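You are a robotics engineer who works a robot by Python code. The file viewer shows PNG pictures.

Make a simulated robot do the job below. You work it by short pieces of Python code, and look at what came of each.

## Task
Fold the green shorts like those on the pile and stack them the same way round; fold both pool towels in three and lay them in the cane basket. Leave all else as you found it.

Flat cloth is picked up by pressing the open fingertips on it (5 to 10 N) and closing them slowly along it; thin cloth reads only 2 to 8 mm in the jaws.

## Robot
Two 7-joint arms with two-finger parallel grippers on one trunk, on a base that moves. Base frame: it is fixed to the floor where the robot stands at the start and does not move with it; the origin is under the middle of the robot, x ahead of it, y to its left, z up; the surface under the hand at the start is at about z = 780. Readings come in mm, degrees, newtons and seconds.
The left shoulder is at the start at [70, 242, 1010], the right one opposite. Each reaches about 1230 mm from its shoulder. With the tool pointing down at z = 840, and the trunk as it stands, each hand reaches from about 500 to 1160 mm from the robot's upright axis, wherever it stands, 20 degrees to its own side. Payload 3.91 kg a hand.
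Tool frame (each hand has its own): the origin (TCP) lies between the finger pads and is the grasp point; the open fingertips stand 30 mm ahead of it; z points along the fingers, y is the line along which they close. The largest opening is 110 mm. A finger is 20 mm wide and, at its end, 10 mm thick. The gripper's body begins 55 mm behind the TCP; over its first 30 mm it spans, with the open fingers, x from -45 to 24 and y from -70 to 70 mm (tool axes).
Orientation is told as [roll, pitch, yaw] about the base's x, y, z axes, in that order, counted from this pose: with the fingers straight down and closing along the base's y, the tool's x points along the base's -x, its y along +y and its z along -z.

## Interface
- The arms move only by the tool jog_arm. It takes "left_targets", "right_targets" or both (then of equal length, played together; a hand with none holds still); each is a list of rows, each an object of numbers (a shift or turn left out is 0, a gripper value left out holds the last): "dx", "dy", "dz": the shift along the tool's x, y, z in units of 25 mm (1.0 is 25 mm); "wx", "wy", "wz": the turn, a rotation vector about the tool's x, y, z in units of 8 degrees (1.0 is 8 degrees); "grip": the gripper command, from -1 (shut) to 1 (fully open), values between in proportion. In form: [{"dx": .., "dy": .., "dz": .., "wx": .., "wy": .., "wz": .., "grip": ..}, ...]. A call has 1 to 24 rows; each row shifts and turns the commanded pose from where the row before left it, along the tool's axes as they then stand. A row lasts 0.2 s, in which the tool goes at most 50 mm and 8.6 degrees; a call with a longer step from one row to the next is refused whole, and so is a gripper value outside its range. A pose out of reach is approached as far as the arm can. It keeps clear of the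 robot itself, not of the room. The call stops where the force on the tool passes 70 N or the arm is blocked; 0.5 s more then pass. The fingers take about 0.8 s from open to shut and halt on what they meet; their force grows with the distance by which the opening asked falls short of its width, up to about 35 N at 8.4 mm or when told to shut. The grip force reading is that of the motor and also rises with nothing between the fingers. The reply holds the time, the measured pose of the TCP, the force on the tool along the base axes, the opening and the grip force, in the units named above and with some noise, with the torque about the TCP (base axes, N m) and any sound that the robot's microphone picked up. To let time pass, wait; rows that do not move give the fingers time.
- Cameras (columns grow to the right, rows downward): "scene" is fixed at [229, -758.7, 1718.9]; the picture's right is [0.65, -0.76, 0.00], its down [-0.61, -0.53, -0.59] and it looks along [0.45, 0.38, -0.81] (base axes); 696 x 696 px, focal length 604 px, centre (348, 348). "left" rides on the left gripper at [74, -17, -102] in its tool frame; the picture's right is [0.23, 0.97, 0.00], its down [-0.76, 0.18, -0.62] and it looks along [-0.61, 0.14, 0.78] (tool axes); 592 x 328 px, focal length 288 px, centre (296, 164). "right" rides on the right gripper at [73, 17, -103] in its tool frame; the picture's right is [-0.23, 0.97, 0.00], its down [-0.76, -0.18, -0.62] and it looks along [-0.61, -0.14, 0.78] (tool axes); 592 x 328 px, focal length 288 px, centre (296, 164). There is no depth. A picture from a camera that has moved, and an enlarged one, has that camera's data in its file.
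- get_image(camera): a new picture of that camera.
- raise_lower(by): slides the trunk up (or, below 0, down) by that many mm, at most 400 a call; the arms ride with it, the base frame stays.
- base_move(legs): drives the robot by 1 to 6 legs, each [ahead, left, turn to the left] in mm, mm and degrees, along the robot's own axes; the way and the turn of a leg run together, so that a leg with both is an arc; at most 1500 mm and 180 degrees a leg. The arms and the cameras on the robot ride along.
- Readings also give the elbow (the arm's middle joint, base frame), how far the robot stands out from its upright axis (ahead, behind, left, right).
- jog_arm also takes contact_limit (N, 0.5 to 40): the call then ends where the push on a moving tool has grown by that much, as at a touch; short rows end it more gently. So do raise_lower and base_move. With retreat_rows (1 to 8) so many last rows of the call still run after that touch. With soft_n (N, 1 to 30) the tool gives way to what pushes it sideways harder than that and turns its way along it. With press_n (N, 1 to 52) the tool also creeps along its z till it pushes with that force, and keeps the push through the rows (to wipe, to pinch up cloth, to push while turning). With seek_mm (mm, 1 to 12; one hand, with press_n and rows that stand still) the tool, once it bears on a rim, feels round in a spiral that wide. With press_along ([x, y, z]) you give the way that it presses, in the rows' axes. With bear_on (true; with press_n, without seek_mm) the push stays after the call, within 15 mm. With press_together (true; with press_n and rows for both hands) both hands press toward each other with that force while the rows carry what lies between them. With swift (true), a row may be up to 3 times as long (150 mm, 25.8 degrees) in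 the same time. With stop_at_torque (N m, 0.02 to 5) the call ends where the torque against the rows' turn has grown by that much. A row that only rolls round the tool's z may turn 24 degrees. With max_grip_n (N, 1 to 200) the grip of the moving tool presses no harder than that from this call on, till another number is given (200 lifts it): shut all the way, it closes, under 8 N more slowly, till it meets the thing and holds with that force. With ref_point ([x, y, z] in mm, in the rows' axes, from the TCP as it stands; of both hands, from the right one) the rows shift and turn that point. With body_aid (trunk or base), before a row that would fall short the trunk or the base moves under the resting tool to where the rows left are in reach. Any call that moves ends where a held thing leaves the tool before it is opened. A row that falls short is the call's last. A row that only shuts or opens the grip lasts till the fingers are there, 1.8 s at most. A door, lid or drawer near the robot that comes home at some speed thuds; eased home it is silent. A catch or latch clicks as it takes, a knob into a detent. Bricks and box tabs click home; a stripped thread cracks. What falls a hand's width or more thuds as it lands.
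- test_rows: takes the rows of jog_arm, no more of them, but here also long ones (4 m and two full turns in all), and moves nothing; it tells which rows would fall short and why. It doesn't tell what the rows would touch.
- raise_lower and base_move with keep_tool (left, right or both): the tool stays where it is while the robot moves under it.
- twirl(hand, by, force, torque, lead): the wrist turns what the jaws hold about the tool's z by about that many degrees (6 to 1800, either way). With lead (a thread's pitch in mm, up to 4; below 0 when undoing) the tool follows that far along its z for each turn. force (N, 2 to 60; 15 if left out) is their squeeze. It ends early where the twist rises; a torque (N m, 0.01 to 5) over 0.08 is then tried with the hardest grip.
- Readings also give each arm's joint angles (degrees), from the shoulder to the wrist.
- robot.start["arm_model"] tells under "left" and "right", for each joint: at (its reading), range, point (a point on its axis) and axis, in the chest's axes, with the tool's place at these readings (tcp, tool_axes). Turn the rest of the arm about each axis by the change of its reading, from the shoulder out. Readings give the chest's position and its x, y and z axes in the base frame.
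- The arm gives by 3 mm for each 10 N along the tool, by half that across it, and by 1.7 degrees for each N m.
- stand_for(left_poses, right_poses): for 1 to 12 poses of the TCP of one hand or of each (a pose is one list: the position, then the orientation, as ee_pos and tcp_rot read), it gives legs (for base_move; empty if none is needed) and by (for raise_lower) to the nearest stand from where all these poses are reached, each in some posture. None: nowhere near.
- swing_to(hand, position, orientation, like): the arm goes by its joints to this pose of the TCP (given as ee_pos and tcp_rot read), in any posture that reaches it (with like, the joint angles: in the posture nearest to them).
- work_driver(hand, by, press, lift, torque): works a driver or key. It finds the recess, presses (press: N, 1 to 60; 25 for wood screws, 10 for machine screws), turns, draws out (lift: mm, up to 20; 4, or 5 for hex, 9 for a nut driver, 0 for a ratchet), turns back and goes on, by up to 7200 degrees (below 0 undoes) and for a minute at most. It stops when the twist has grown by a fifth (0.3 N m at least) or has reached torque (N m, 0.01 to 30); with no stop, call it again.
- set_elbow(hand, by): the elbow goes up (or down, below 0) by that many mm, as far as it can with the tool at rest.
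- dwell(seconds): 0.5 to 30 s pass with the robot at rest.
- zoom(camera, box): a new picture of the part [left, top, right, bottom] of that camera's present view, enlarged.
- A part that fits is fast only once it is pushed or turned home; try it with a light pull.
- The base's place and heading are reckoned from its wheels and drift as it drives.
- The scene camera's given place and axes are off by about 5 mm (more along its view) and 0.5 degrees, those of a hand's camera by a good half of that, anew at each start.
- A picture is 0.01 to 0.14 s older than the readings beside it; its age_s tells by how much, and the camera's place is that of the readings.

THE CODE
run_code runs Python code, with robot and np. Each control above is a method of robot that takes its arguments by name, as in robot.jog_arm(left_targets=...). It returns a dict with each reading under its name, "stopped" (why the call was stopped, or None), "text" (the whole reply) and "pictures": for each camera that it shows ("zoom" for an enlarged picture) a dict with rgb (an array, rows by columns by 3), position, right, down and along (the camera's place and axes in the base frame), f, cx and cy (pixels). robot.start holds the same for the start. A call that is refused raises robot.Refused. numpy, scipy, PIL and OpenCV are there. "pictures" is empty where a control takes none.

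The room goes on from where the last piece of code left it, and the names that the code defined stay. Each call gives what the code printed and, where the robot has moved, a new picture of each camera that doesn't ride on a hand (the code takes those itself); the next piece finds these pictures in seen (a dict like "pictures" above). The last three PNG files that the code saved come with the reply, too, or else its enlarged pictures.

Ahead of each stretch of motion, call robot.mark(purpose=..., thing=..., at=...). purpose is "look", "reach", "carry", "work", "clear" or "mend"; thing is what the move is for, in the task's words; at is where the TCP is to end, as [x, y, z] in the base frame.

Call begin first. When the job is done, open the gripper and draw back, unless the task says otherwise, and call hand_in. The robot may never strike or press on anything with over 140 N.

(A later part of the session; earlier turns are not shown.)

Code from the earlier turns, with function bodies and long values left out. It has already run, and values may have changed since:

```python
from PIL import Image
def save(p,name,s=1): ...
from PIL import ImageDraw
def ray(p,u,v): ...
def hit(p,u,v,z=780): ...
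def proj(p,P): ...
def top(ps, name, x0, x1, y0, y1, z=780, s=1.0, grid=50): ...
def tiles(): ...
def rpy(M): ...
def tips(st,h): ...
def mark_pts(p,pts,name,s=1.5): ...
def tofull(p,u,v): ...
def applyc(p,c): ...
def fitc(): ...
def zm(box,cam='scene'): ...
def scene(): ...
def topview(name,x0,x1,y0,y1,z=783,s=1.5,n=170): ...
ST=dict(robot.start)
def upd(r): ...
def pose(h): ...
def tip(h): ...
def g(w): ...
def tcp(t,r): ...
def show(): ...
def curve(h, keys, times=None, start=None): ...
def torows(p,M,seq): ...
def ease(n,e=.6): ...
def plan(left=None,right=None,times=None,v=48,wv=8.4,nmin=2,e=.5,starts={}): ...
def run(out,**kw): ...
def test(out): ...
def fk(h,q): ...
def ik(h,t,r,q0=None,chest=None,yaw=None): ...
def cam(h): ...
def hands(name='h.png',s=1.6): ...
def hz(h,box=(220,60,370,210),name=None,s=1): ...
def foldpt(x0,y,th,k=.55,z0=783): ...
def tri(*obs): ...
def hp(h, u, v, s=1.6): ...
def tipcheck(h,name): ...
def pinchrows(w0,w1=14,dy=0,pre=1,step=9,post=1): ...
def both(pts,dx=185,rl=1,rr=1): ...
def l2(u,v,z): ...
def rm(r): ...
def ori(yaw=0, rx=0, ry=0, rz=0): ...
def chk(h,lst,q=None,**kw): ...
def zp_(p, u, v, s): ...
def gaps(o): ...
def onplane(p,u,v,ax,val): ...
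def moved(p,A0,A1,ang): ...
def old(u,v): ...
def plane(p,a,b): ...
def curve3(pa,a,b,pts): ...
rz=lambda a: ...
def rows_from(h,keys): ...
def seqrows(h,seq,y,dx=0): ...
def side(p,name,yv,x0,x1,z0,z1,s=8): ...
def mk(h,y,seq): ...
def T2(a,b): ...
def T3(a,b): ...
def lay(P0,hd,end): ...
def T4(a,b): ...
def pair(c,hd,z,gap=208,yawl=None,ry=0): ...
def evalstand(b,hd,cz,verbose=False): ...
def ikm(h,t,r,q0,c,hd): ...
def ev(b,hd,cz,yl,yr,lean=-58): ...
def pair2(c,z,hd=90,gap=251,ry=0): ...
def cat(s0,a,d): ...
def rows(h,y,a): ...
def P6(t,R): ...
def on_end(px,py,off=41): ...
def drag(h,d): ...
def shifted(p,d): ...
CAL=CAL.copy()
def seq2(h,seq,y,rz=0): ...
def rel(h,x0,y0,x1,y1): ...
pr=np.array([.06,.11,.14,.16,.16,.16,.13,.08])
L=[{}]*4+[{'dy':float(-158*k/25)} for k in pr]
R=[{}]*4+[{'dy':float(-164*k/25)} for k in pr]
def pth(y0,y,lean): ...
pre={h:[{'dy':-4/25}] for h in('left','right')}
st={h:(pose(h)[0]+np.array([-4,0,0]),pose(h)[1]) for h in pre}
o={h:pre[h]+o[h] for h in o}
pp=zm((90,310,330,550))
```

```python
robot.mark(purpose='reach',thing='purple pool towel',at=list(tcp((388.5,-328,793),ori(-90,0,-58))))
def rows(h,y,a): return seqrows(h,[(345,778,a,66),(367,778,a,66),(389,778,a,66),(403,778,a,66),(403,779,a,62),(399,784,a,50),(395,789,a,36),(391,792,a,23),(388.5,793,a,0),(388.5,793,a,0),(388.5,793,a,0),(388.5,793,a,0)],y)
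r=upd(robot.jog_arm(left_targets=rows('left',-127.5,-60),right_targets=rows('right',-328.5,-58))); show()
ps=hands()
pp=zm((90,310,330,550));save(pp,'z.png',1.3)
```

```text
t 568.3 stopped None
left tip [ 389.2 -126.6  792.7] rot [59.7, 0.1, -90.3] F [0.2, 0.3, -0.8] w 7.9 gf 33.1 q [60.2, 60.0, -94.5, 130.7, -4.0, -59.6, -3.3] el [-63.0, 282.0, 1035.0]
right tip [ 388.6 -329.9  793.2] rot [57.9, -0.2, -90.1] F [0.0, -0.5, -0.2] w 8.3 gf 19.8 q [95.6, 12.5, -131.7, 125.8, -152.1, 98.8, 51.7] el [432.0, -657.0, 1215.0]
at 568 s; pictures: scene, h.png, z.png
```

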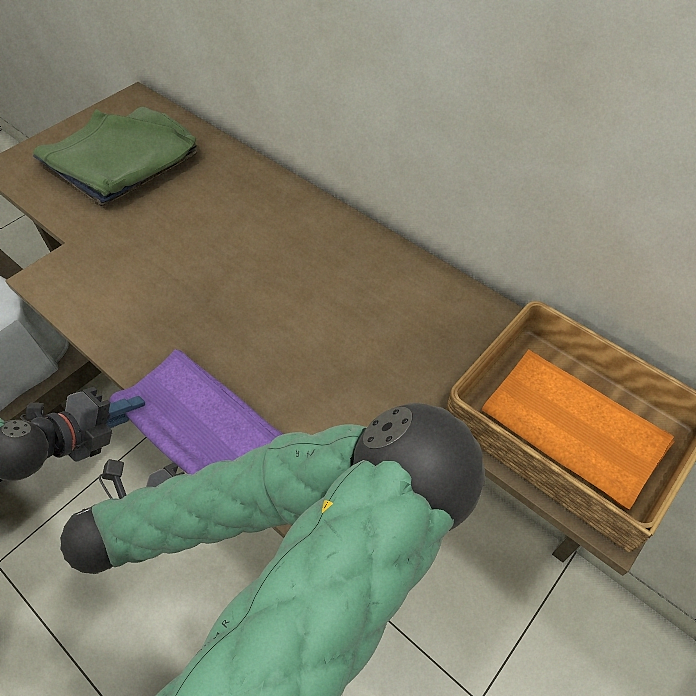

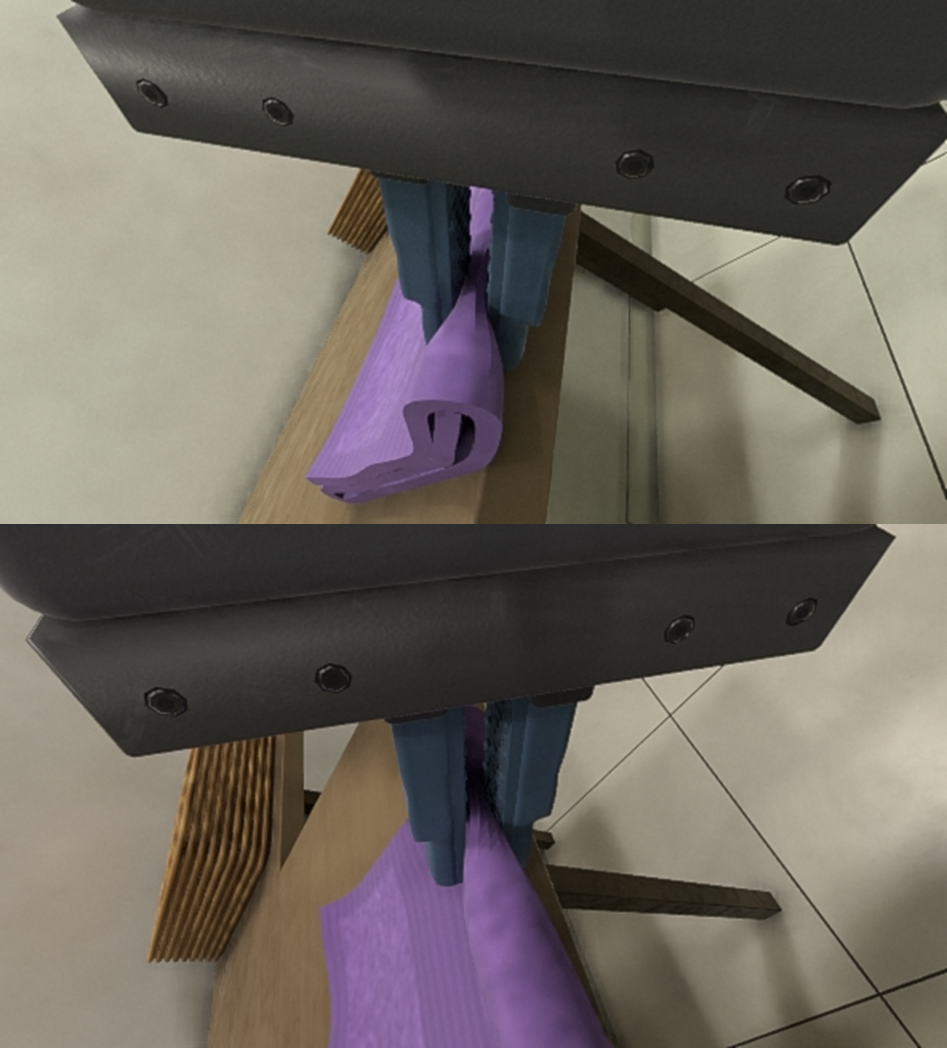

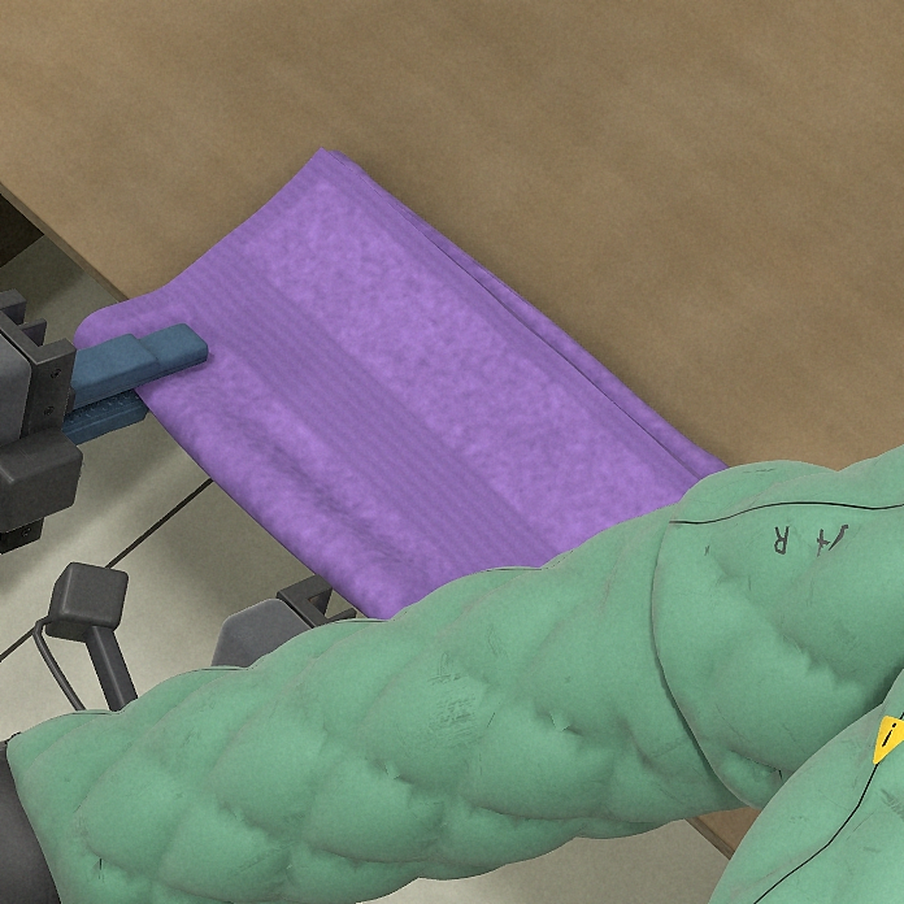

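```python
robot.mark(purpose='carry',thing='purple pool towel',at=list(tcp((476,-329,1015),ori(-90,0,-18))))
pts=[(417,851,-46),(457,926,-30),(476,1016,-18)]
o=plan(left=[((x,-127.5,z),ori(-90,0,a)) for x,z,a in pts],right=[((x,-329,z),ori(-90,0,a)) for x,z,a in pts],v=34)
test(o)
r=run(o); show()
ok = r['stopped'] is None and ST['left_width']>6 and ST['right_width']>6
if ok:
    robot.mark(purpose='carry',thing='purple pool towel',at=[720,-520,1045])
    r=upd(robot.base_move(legs=[[228,-32,-14.8]])); show()
    print(ST['robot x, y, heading'],ST['chest position'],ST['stands out'])
ps=hands()
```

```text
11 rows: every row is in reach
t 571.0 stopped None
left tip [ 475.6 -127.8 1015.8] rot [18.2, 0.1, -89.8] F [0.0, 0.1, -1.0] w 7.2 gf 30.6 q [91.5, 49.2, -86.7, 115.4, 77.5, -82.6, -35.9] el [68.0, 246.0, 1200.0]
right tip [ 475.4 -329.  1016.4] rot [18.5, 0.3, -89.8] F [-0.1, 0.0, -0.6] w 7.9 gf 19.3 q [112.4, 29.7, -110.6, 115.8, -95.6, 75.4, 8.7] el [388.0, -818.0, 1362.0]
t 574.4 stopped None
left tip [ 766.7 -324.4 1016.4] rot [18.2, 0.0, -104.1] F [-0.2, 0.1, -0.8] w 7.2 gf 30.6 q [91.4, 49.2, -86.7, 115.5, 77.5, -82.6, -35.7] el [467.0, 139.0, 1200.0]
right tip [ 716.2 -519.5 1017.1] rot [18.1, 0.2, -104.1] F [0.0, 0.1, -0.2] w 7.9 gf 18.9 q [112.9, 29.5, -111.1, 115.7, -94.9, 74.9, 8.3] el [509.0, -970.0, 1366.0]
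[2.5, -474.1, -1.5] [9.7, -475.0, 1188.1] [800.0, 270.0, 710.0, 560.0]
at 575 s; pictures: scene, h.png
```

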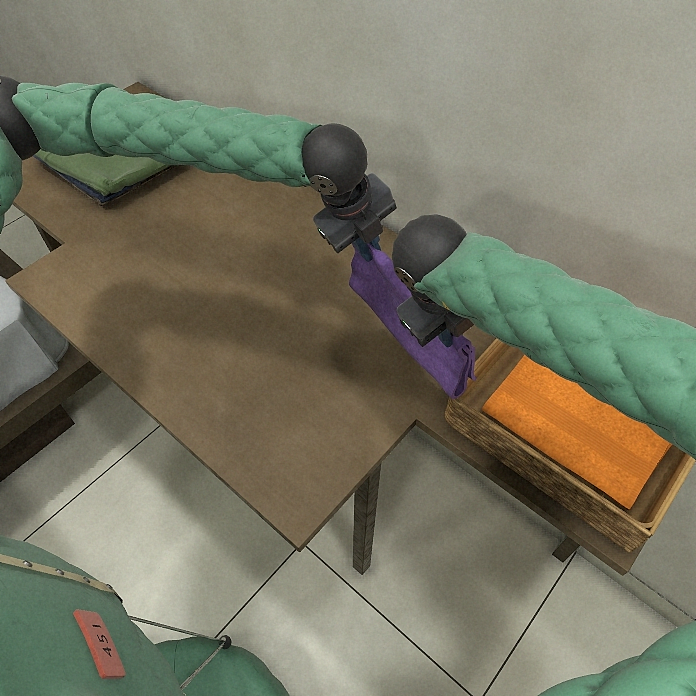

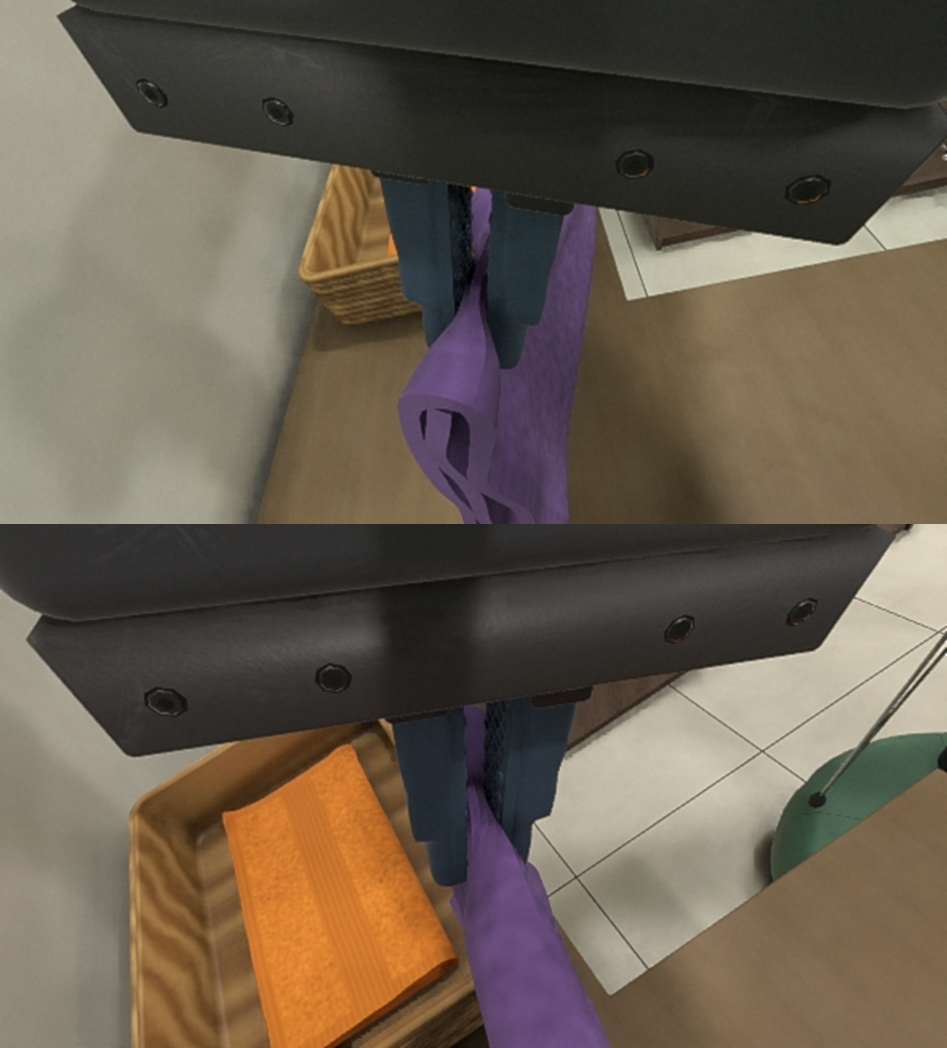

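```python
top(ps[1],'b1.png',720,1020,-920,-520,z=803,s=2)
top(ps[1],'b2.png',680,1040,-940,-500,z=863,s=2)
pp=zm((310,210,510,410))
im=Image.fromarray(np.asarray(pp['rgb']).astype(np.uint8)).resize((974,974),Image.LANCZOS);d=ImageDraw.Draw(im)
for h in('left','right'):
    p,M=pose(h)
    for sx in(-10,10):
        for sy in(-14,):
            u,v=proj(pp,p+M@np.array([sx,sy,30]))*1.4;d.ellipse([u-2,v-2,u+2,v+2],fill='red')
im.save('z.png')
```

```text
at 576 s; pictures: b1.png, b2.png, z.png
```

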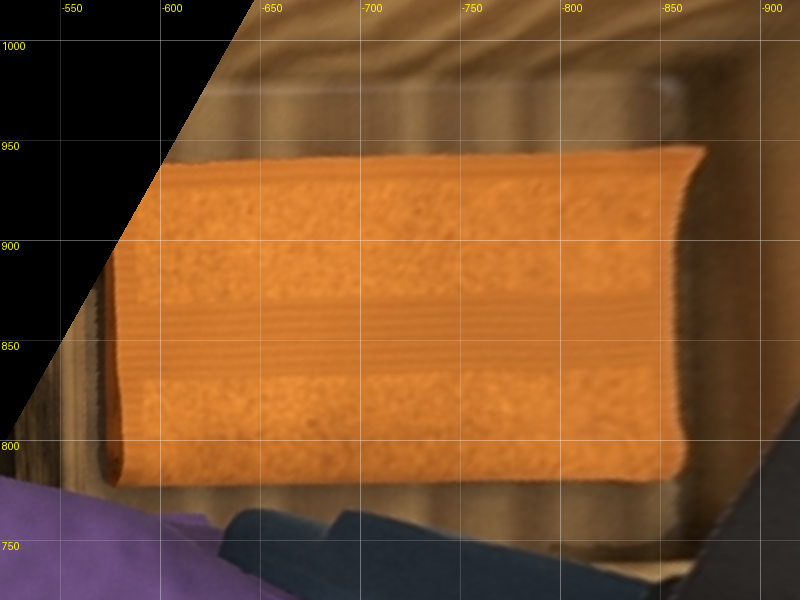

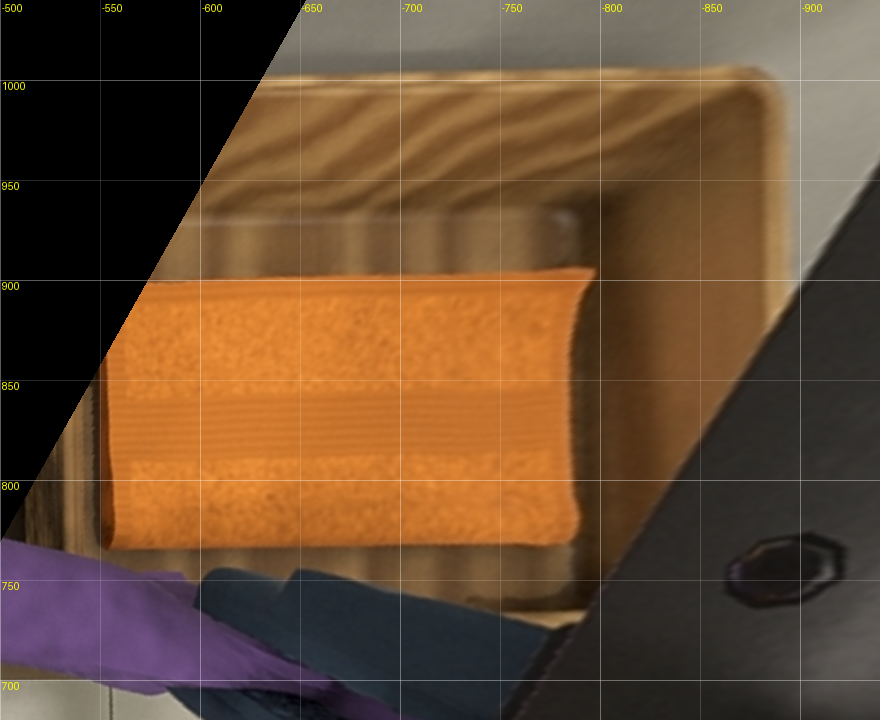

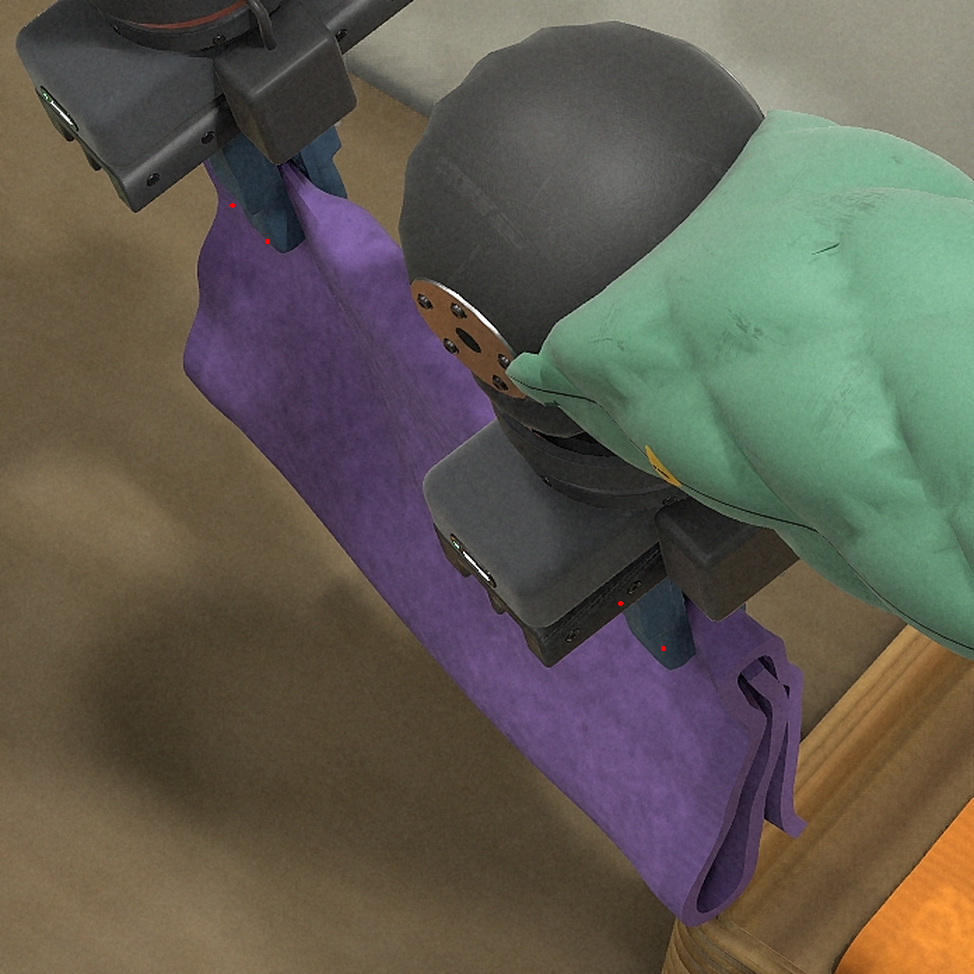

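```python
CAL=CAL.copy();CAL[:3]+=[7,4,0]
gap=201.5
K=[pair2((815,-555),1022,83,gap+1.5,-18),pair2((890,-688),1020,89,gap+1,-17),pair2((927,-716),995,90.5,gap,-16),pair2((939,-716),948,90.7,gap,-16)]
o=plan(left=[k[0] for k in K],right=[k[1] for k in K],v=36);test(o);gaps(o)
robot.mark(purpose='carry',thing='purple pool towel',at=list(tcp(*K[-1][1])))
r=run(o); show()
ps=hands()
pp=zm((440,290,696,546));save(pp,'z.png',1.3)
```

```text
16 rows: every row is in reach
[201. 201. 200. 199. 199. 199. 198. 198. 198. 199. 199. 199. 201. 202.
 202. 202.]
t 579.9 stopped None
left tip [ 938.8 -616.2  947.3] rot [16.0, 0.2, -89.2] F [-0.3, 0.3, -0.9] w 7.2 gf 30.4 q [88.4, 11.4, -89.6, 74.1, 73.2, -82.7, -24.0] el [614.0, -180.0, 1174.0]
right tip [ 942.  -818.2  946.6] rot [16.0, 0.1, -89.6] F [0.3, -0.2, -0.4] w 7.9 gf 18.8 q [103.9, 43.9, -113.5, 86.0, -89.9, 64.2, -49.4] el [457.0, -1082.0, 1274.0]
at 581 s; pictures: scene, h.png, z.png
```

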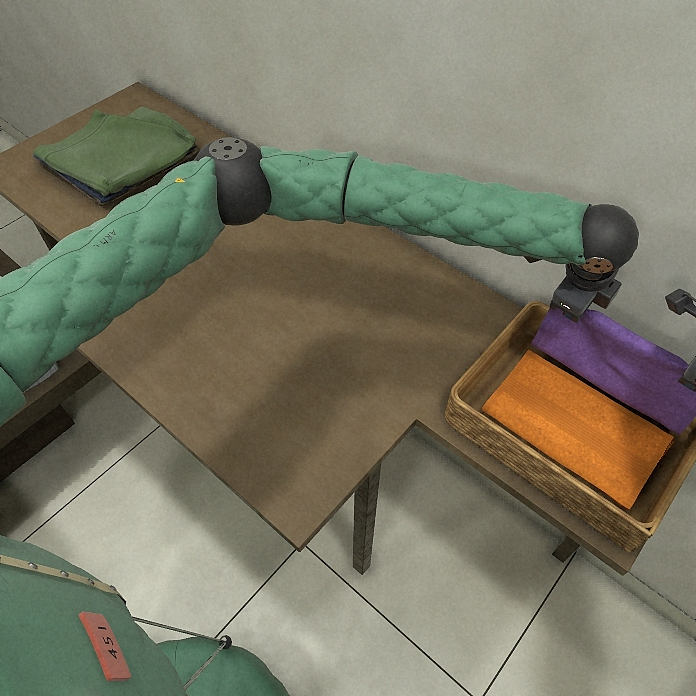

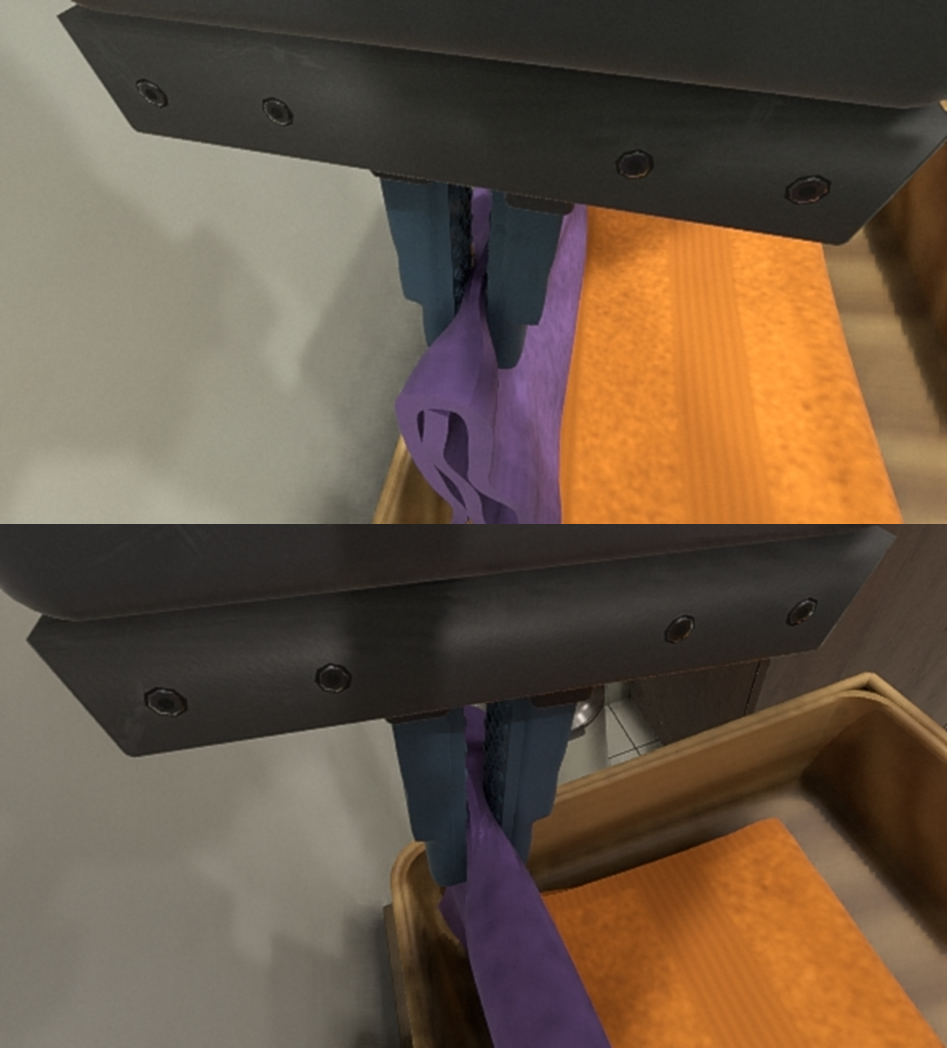

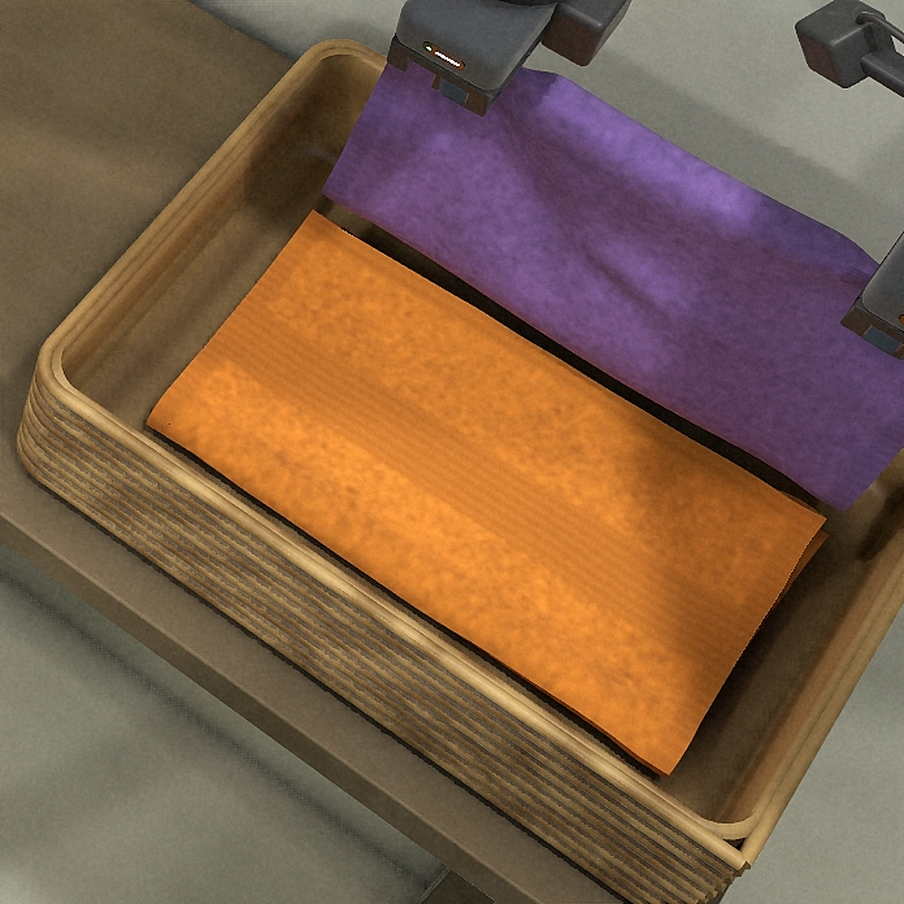

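```python
for (u,v) in ((322,191),(580,348),(845,510)): print('purple',[hit(pp,u/1.3,v/1.3,z).round(0) for z in (820,828,836)])
for (u,v) in ((315,210),(570,361),(826,517)): print('orange',hit(pp,u/1.3,v/1.3,807).round(0))
for (u,v) in ((560,510),(560,450),(571,350),(586,250)): print('left cam',[hit(ps[0],*hp('left',u,v),z).round(0) for z in (807,828,850)])
```

```text
purple [array([ 940., -578.,  820.]), array([ 933., -580.,  828.]), array([ 927., -581.,  836.])]
purple [array([ 940., -724.,  820.]), array([ 933., -724.,  828.]), array([ 927., -725.,  836.])]
purple [array([ 940., -860.,  820.]), array([ 933., -859.,  828.]), array([ 927., -858.,  836.])]
orange [ 937. -579.  807.]
orange [ 940. -724.  807.]
orange [ 940. -856.  807.]
left cam [array([ 928., -600.,  807.]), array([ 925., -595.,  828.]), array([ 921., -591.,  850.])]
left cam [array([ 932., -630.,  807.]), array([ 928., -623.,  828.]), array([ 924., -616.,  850.])]
left cam [array([ 933., -693.,  807.]), array([ 929., -681.,  828.]), array([ 925., -669.,  850.])]
left cam [array([ 931., -779.,  807.]), array([ 928., -760.,  828.]), array([ 924., -740.,  850.])]
at 581 s; pictures: none, as the robot has not moved
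```

```python
P=[(931,926,-17),(903,913,-21),(873,890,-26),(850,864,-30),(836,845,-33),(829,834,-35)]
K=[pair2((x,-716),z,90.5,gap,a) for x,z,a in P]
o=plan(left=[k[0] for k in K],right=[k[1] for k in K],v=18);test(o)
robot.mark(purpose='carry',thing='purple pool towel',at=list(tcp(*K[-1][1])))
r=run(o); show()
ps=hands()
pp=zm((440,290,696,546));save(pp,'z.png',1.3)
```

```text
13 rows: every row is in reach
t 583.6 stopped None
left tip [ 828.2 -615.3  834.3] rot [34.7, -0.2, -89.7] F [0.0, 0.3, -0.9] w 7.2 gf 30.8 q [83.4, 16.8, -99.8, 97.6, 46.1, -77.6, 1.6] el [602.0, -129.0, 1121.0]
right tip [ 829.4 -816.6  834.5] rot [34.9, 0.2, -89.4] F [-0.1, 0.0, 0.0] w 7.9 gf 18.8 q [97.9, 55.5, -118.7, 109.9, -129.9, 50.0, -18.6] el [382.0, -1157.0, 1216.0]
at 584 s; pictures: scene, h.png, z.png
```

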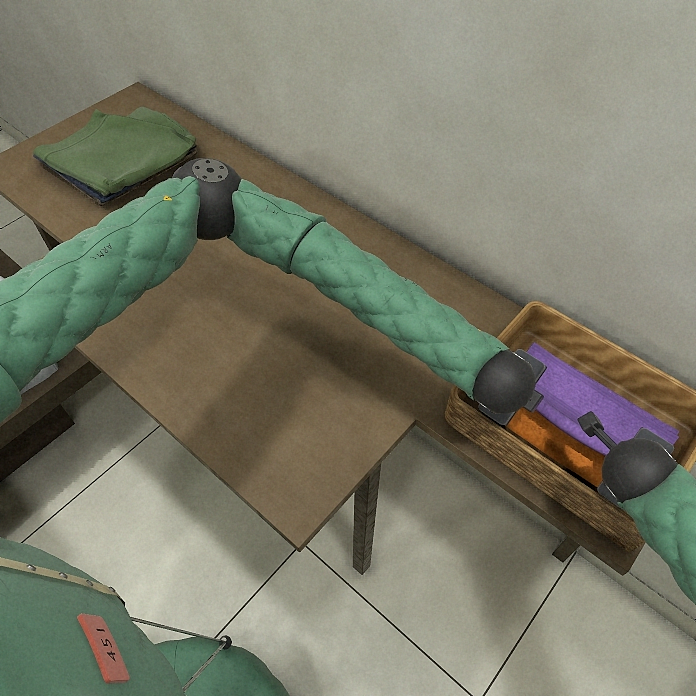

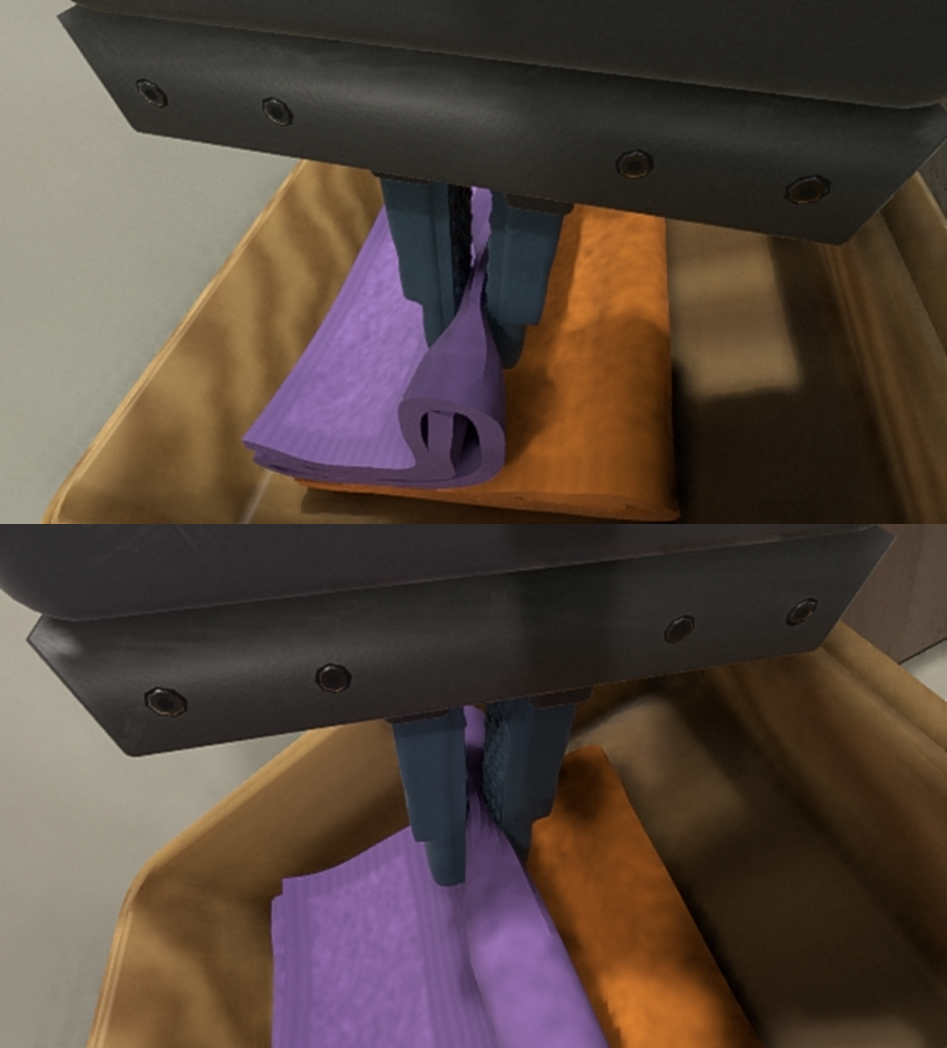

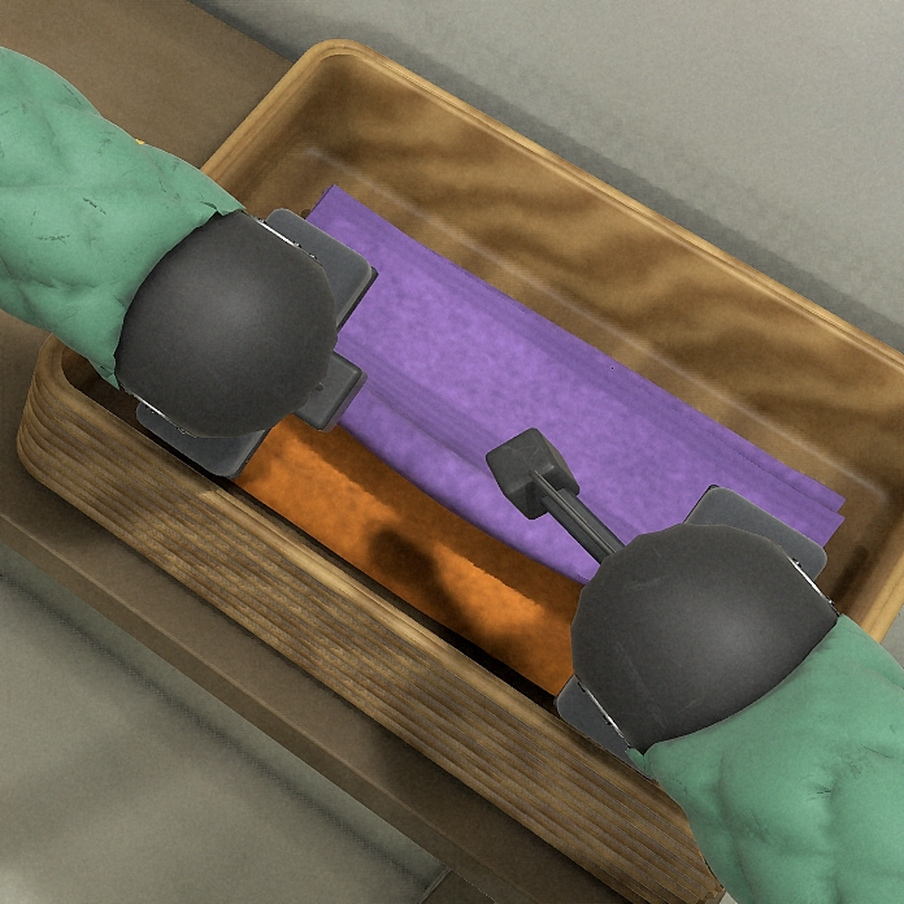

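```python
robot.mark(purpose='clear',thing='purple pool towel',at=list(tcp((772,-816.6,950),ori(-90,0,-18))))
S=[(829,834.5,-35,30),(829,834.5,-35,40),(826,835,-35,40),(818,838,-33,40),(805,844,-31,40),(792,857,-28,40),(783,882,-24,46),(777,918,-20,56),(772,950,-18,66)]
o={'left':seq2('left',S,-615.3,.5),'right':seq2('right',S,-816.6,.5)};test(o)
r=run(o); show()
ps=hands()
pp=zm((440,290,696,546));save(pp,'z.png',1.3)
```

```text
9 rows: every row is in reach
t 586.7 stopped None
left tip [ 771.  -615.   949.7] rot [18.4, 0.1, -89.3] F [-0.3, 0.3, -0.5] w 66.2 gf 0.1 q [88.7, 17.9, -90.8, 100.7, 69.7, -87.5, -4.3] el [604.0, -119.0, 1175.0]
right tip [ 771.2 -816.6  950.5] rot [17.9, -0.2, -89.3] F [0.0, 0.1, -0.1] w 66.2 gf 0.0 q [110.0, 57.3, -117.3, 112.9, -99.7, 65.5, -34.8] el [356.0, -1166.0, 1281.0]
at 587 s; pictures: scene, h.png, z.png
```

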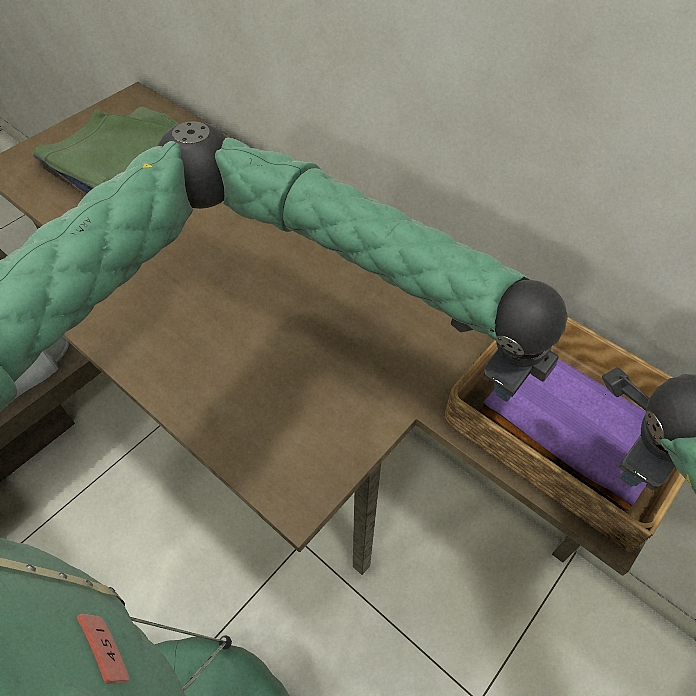

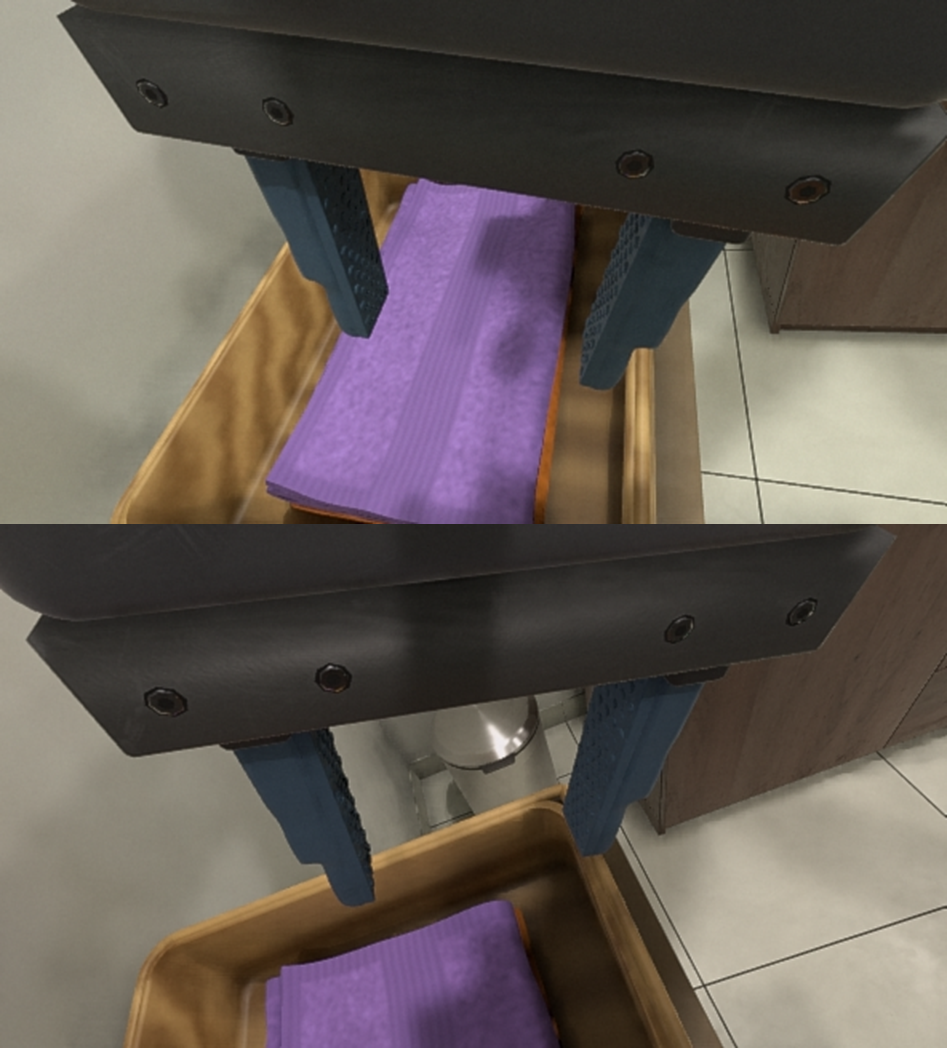

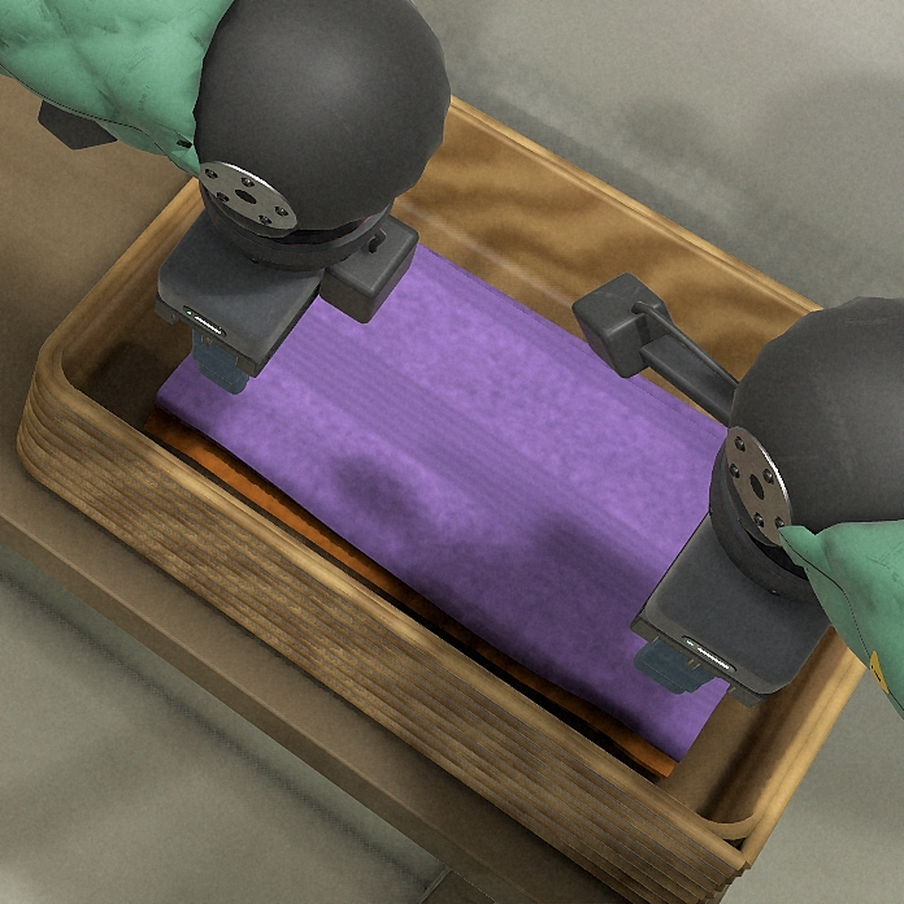

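```python
robot.mark(purpose='clear',thing='cane basket',at=list(tcp((610,-500,985),ori(-90,0,-15))))
o=plan(left=[((700,-470,985),ori(-90,0,-17),90),((610,-240,990),ori(-90,0,-15),110)],right=[((705,-700,980),ori(-90,0,-17),90),((610,-500,985),ori(-90,0,-15),110)],v=46)
test(o);gaps(o)
r=run(o); show()
sc=scene();save(sc,'s.png',1.4)
pb=zm((430,290,696,556));save(pb,'z.png',1.3)
ps=hands()
```

```text
12 rows: every row is in reach
[204. 208. 213. 218. 224. 230. 236. 242. 248. 253. 257. 260.]
t 590.3 stopped None
left tip [ 611.1 -239.7  990.2] rot [14.8, 0.0, -90.2] F [-0.3, 0.6, -0.5] w 110.2 gf 0.1 q [90.3, 63.6, -87.7, 134.8, 77.2, -87.2, -17.2] el [362.0, 224.0, 1193.0]
right tip [ 610.2 -499.   984.1] rot [15.2, -0.1, -90.0] F [0.2, -0.1, -0.2] w 110.2 gf 0.0 q [110.3, 30.7, -109.6, 127.4, -97.5, 73.4, 5.6] el [512.0, -979.0, 1346.0]
at 590 s; pictures: scene, s.png, z.png, h.png
```

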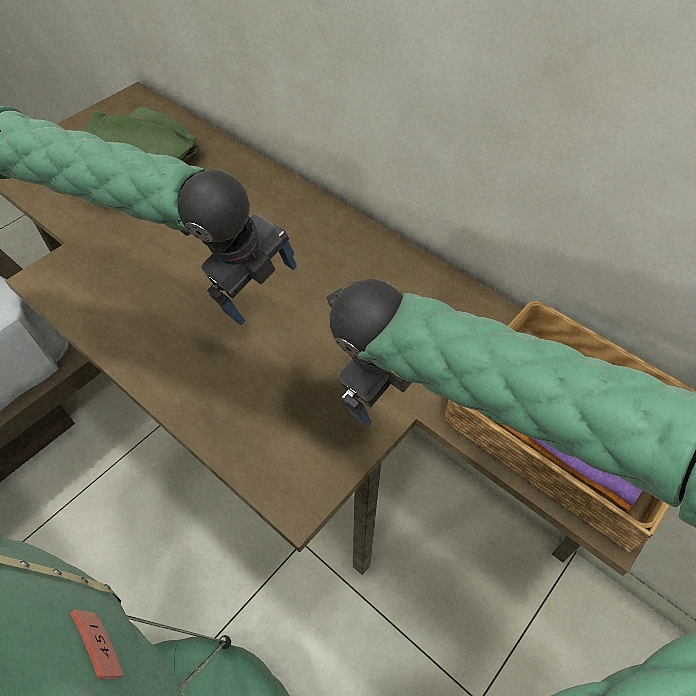

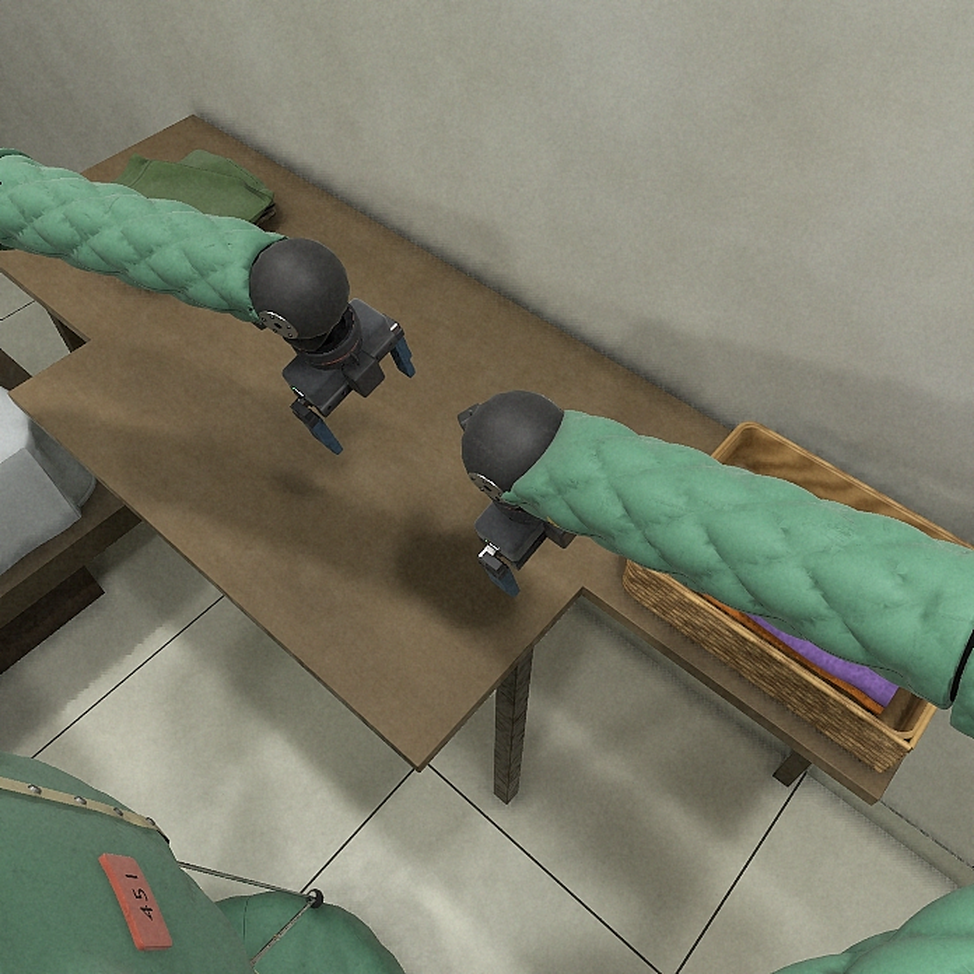

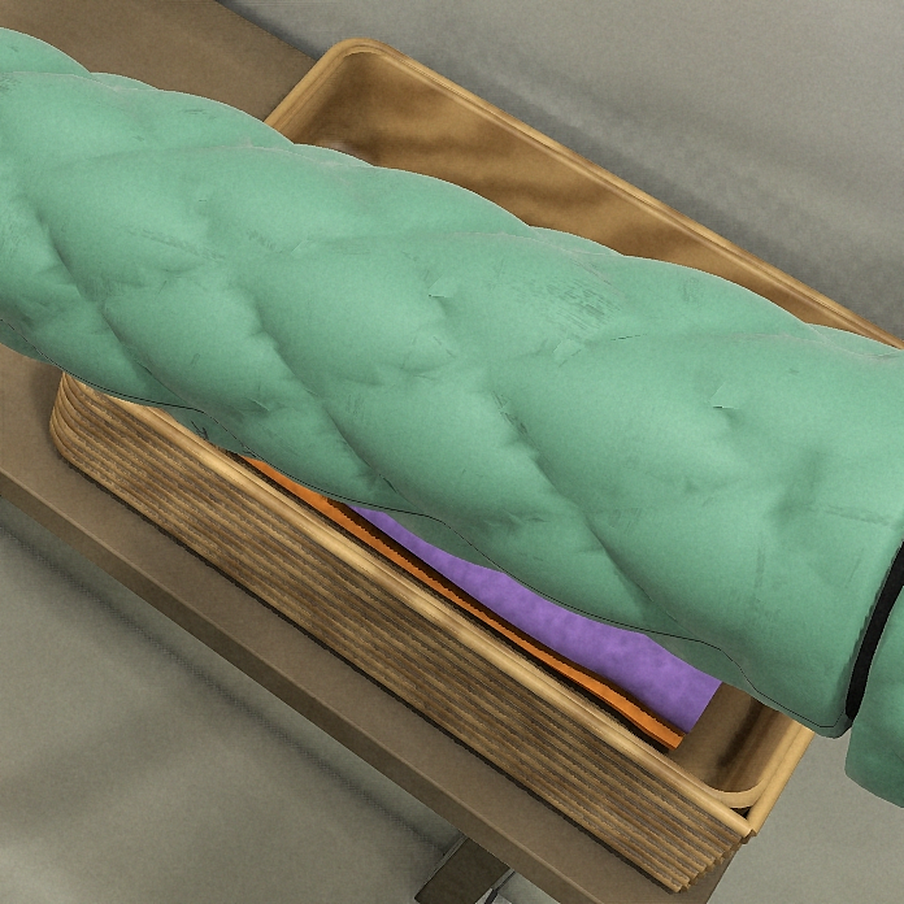

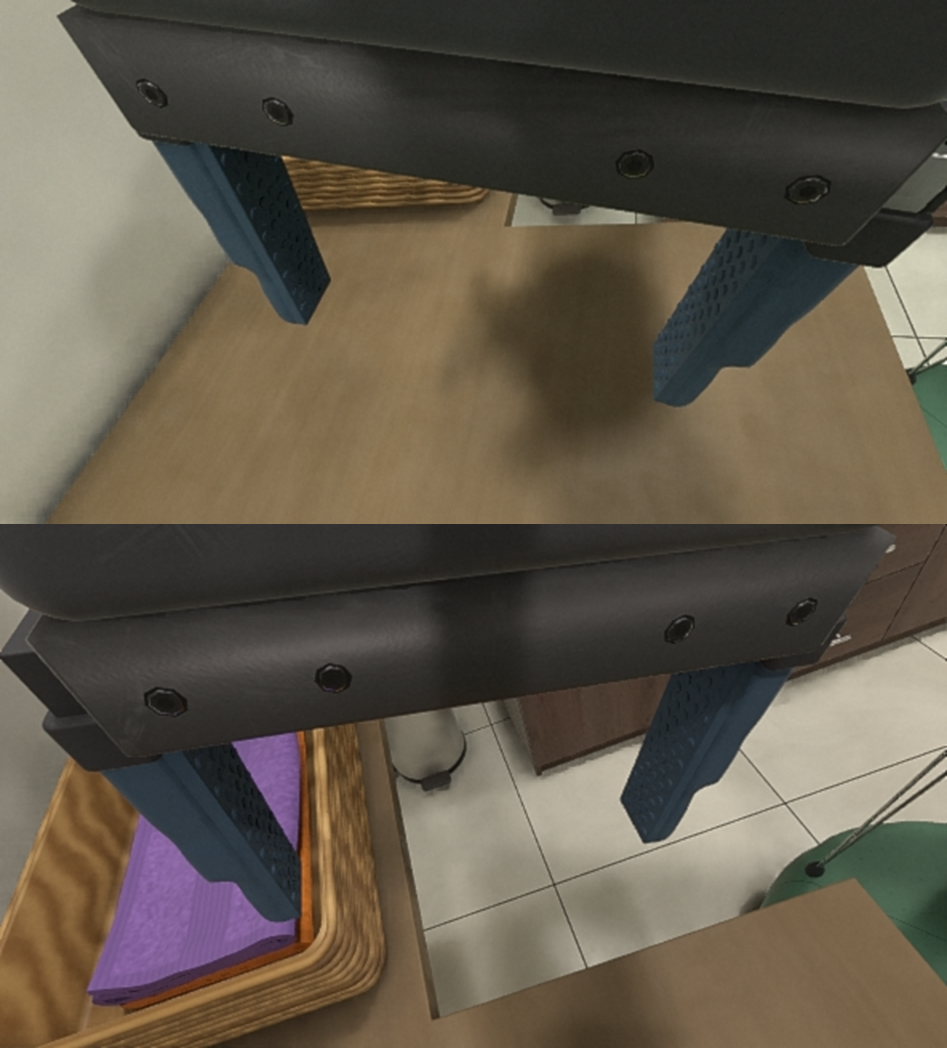

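```python
p2=hz('right',(380,0,560,110),s=1.6)
a=np.asarray(robot.start['pictures']['scene']['rgb']).astype(np.uint8);b=np.asarray(sc['rgb']).astype(np.uint8)
Image.fromarray(np.hstack([a,b])).save('cmp.png')
```

```text
at 590 s; pictures: hz_right.png, cmp.png
```

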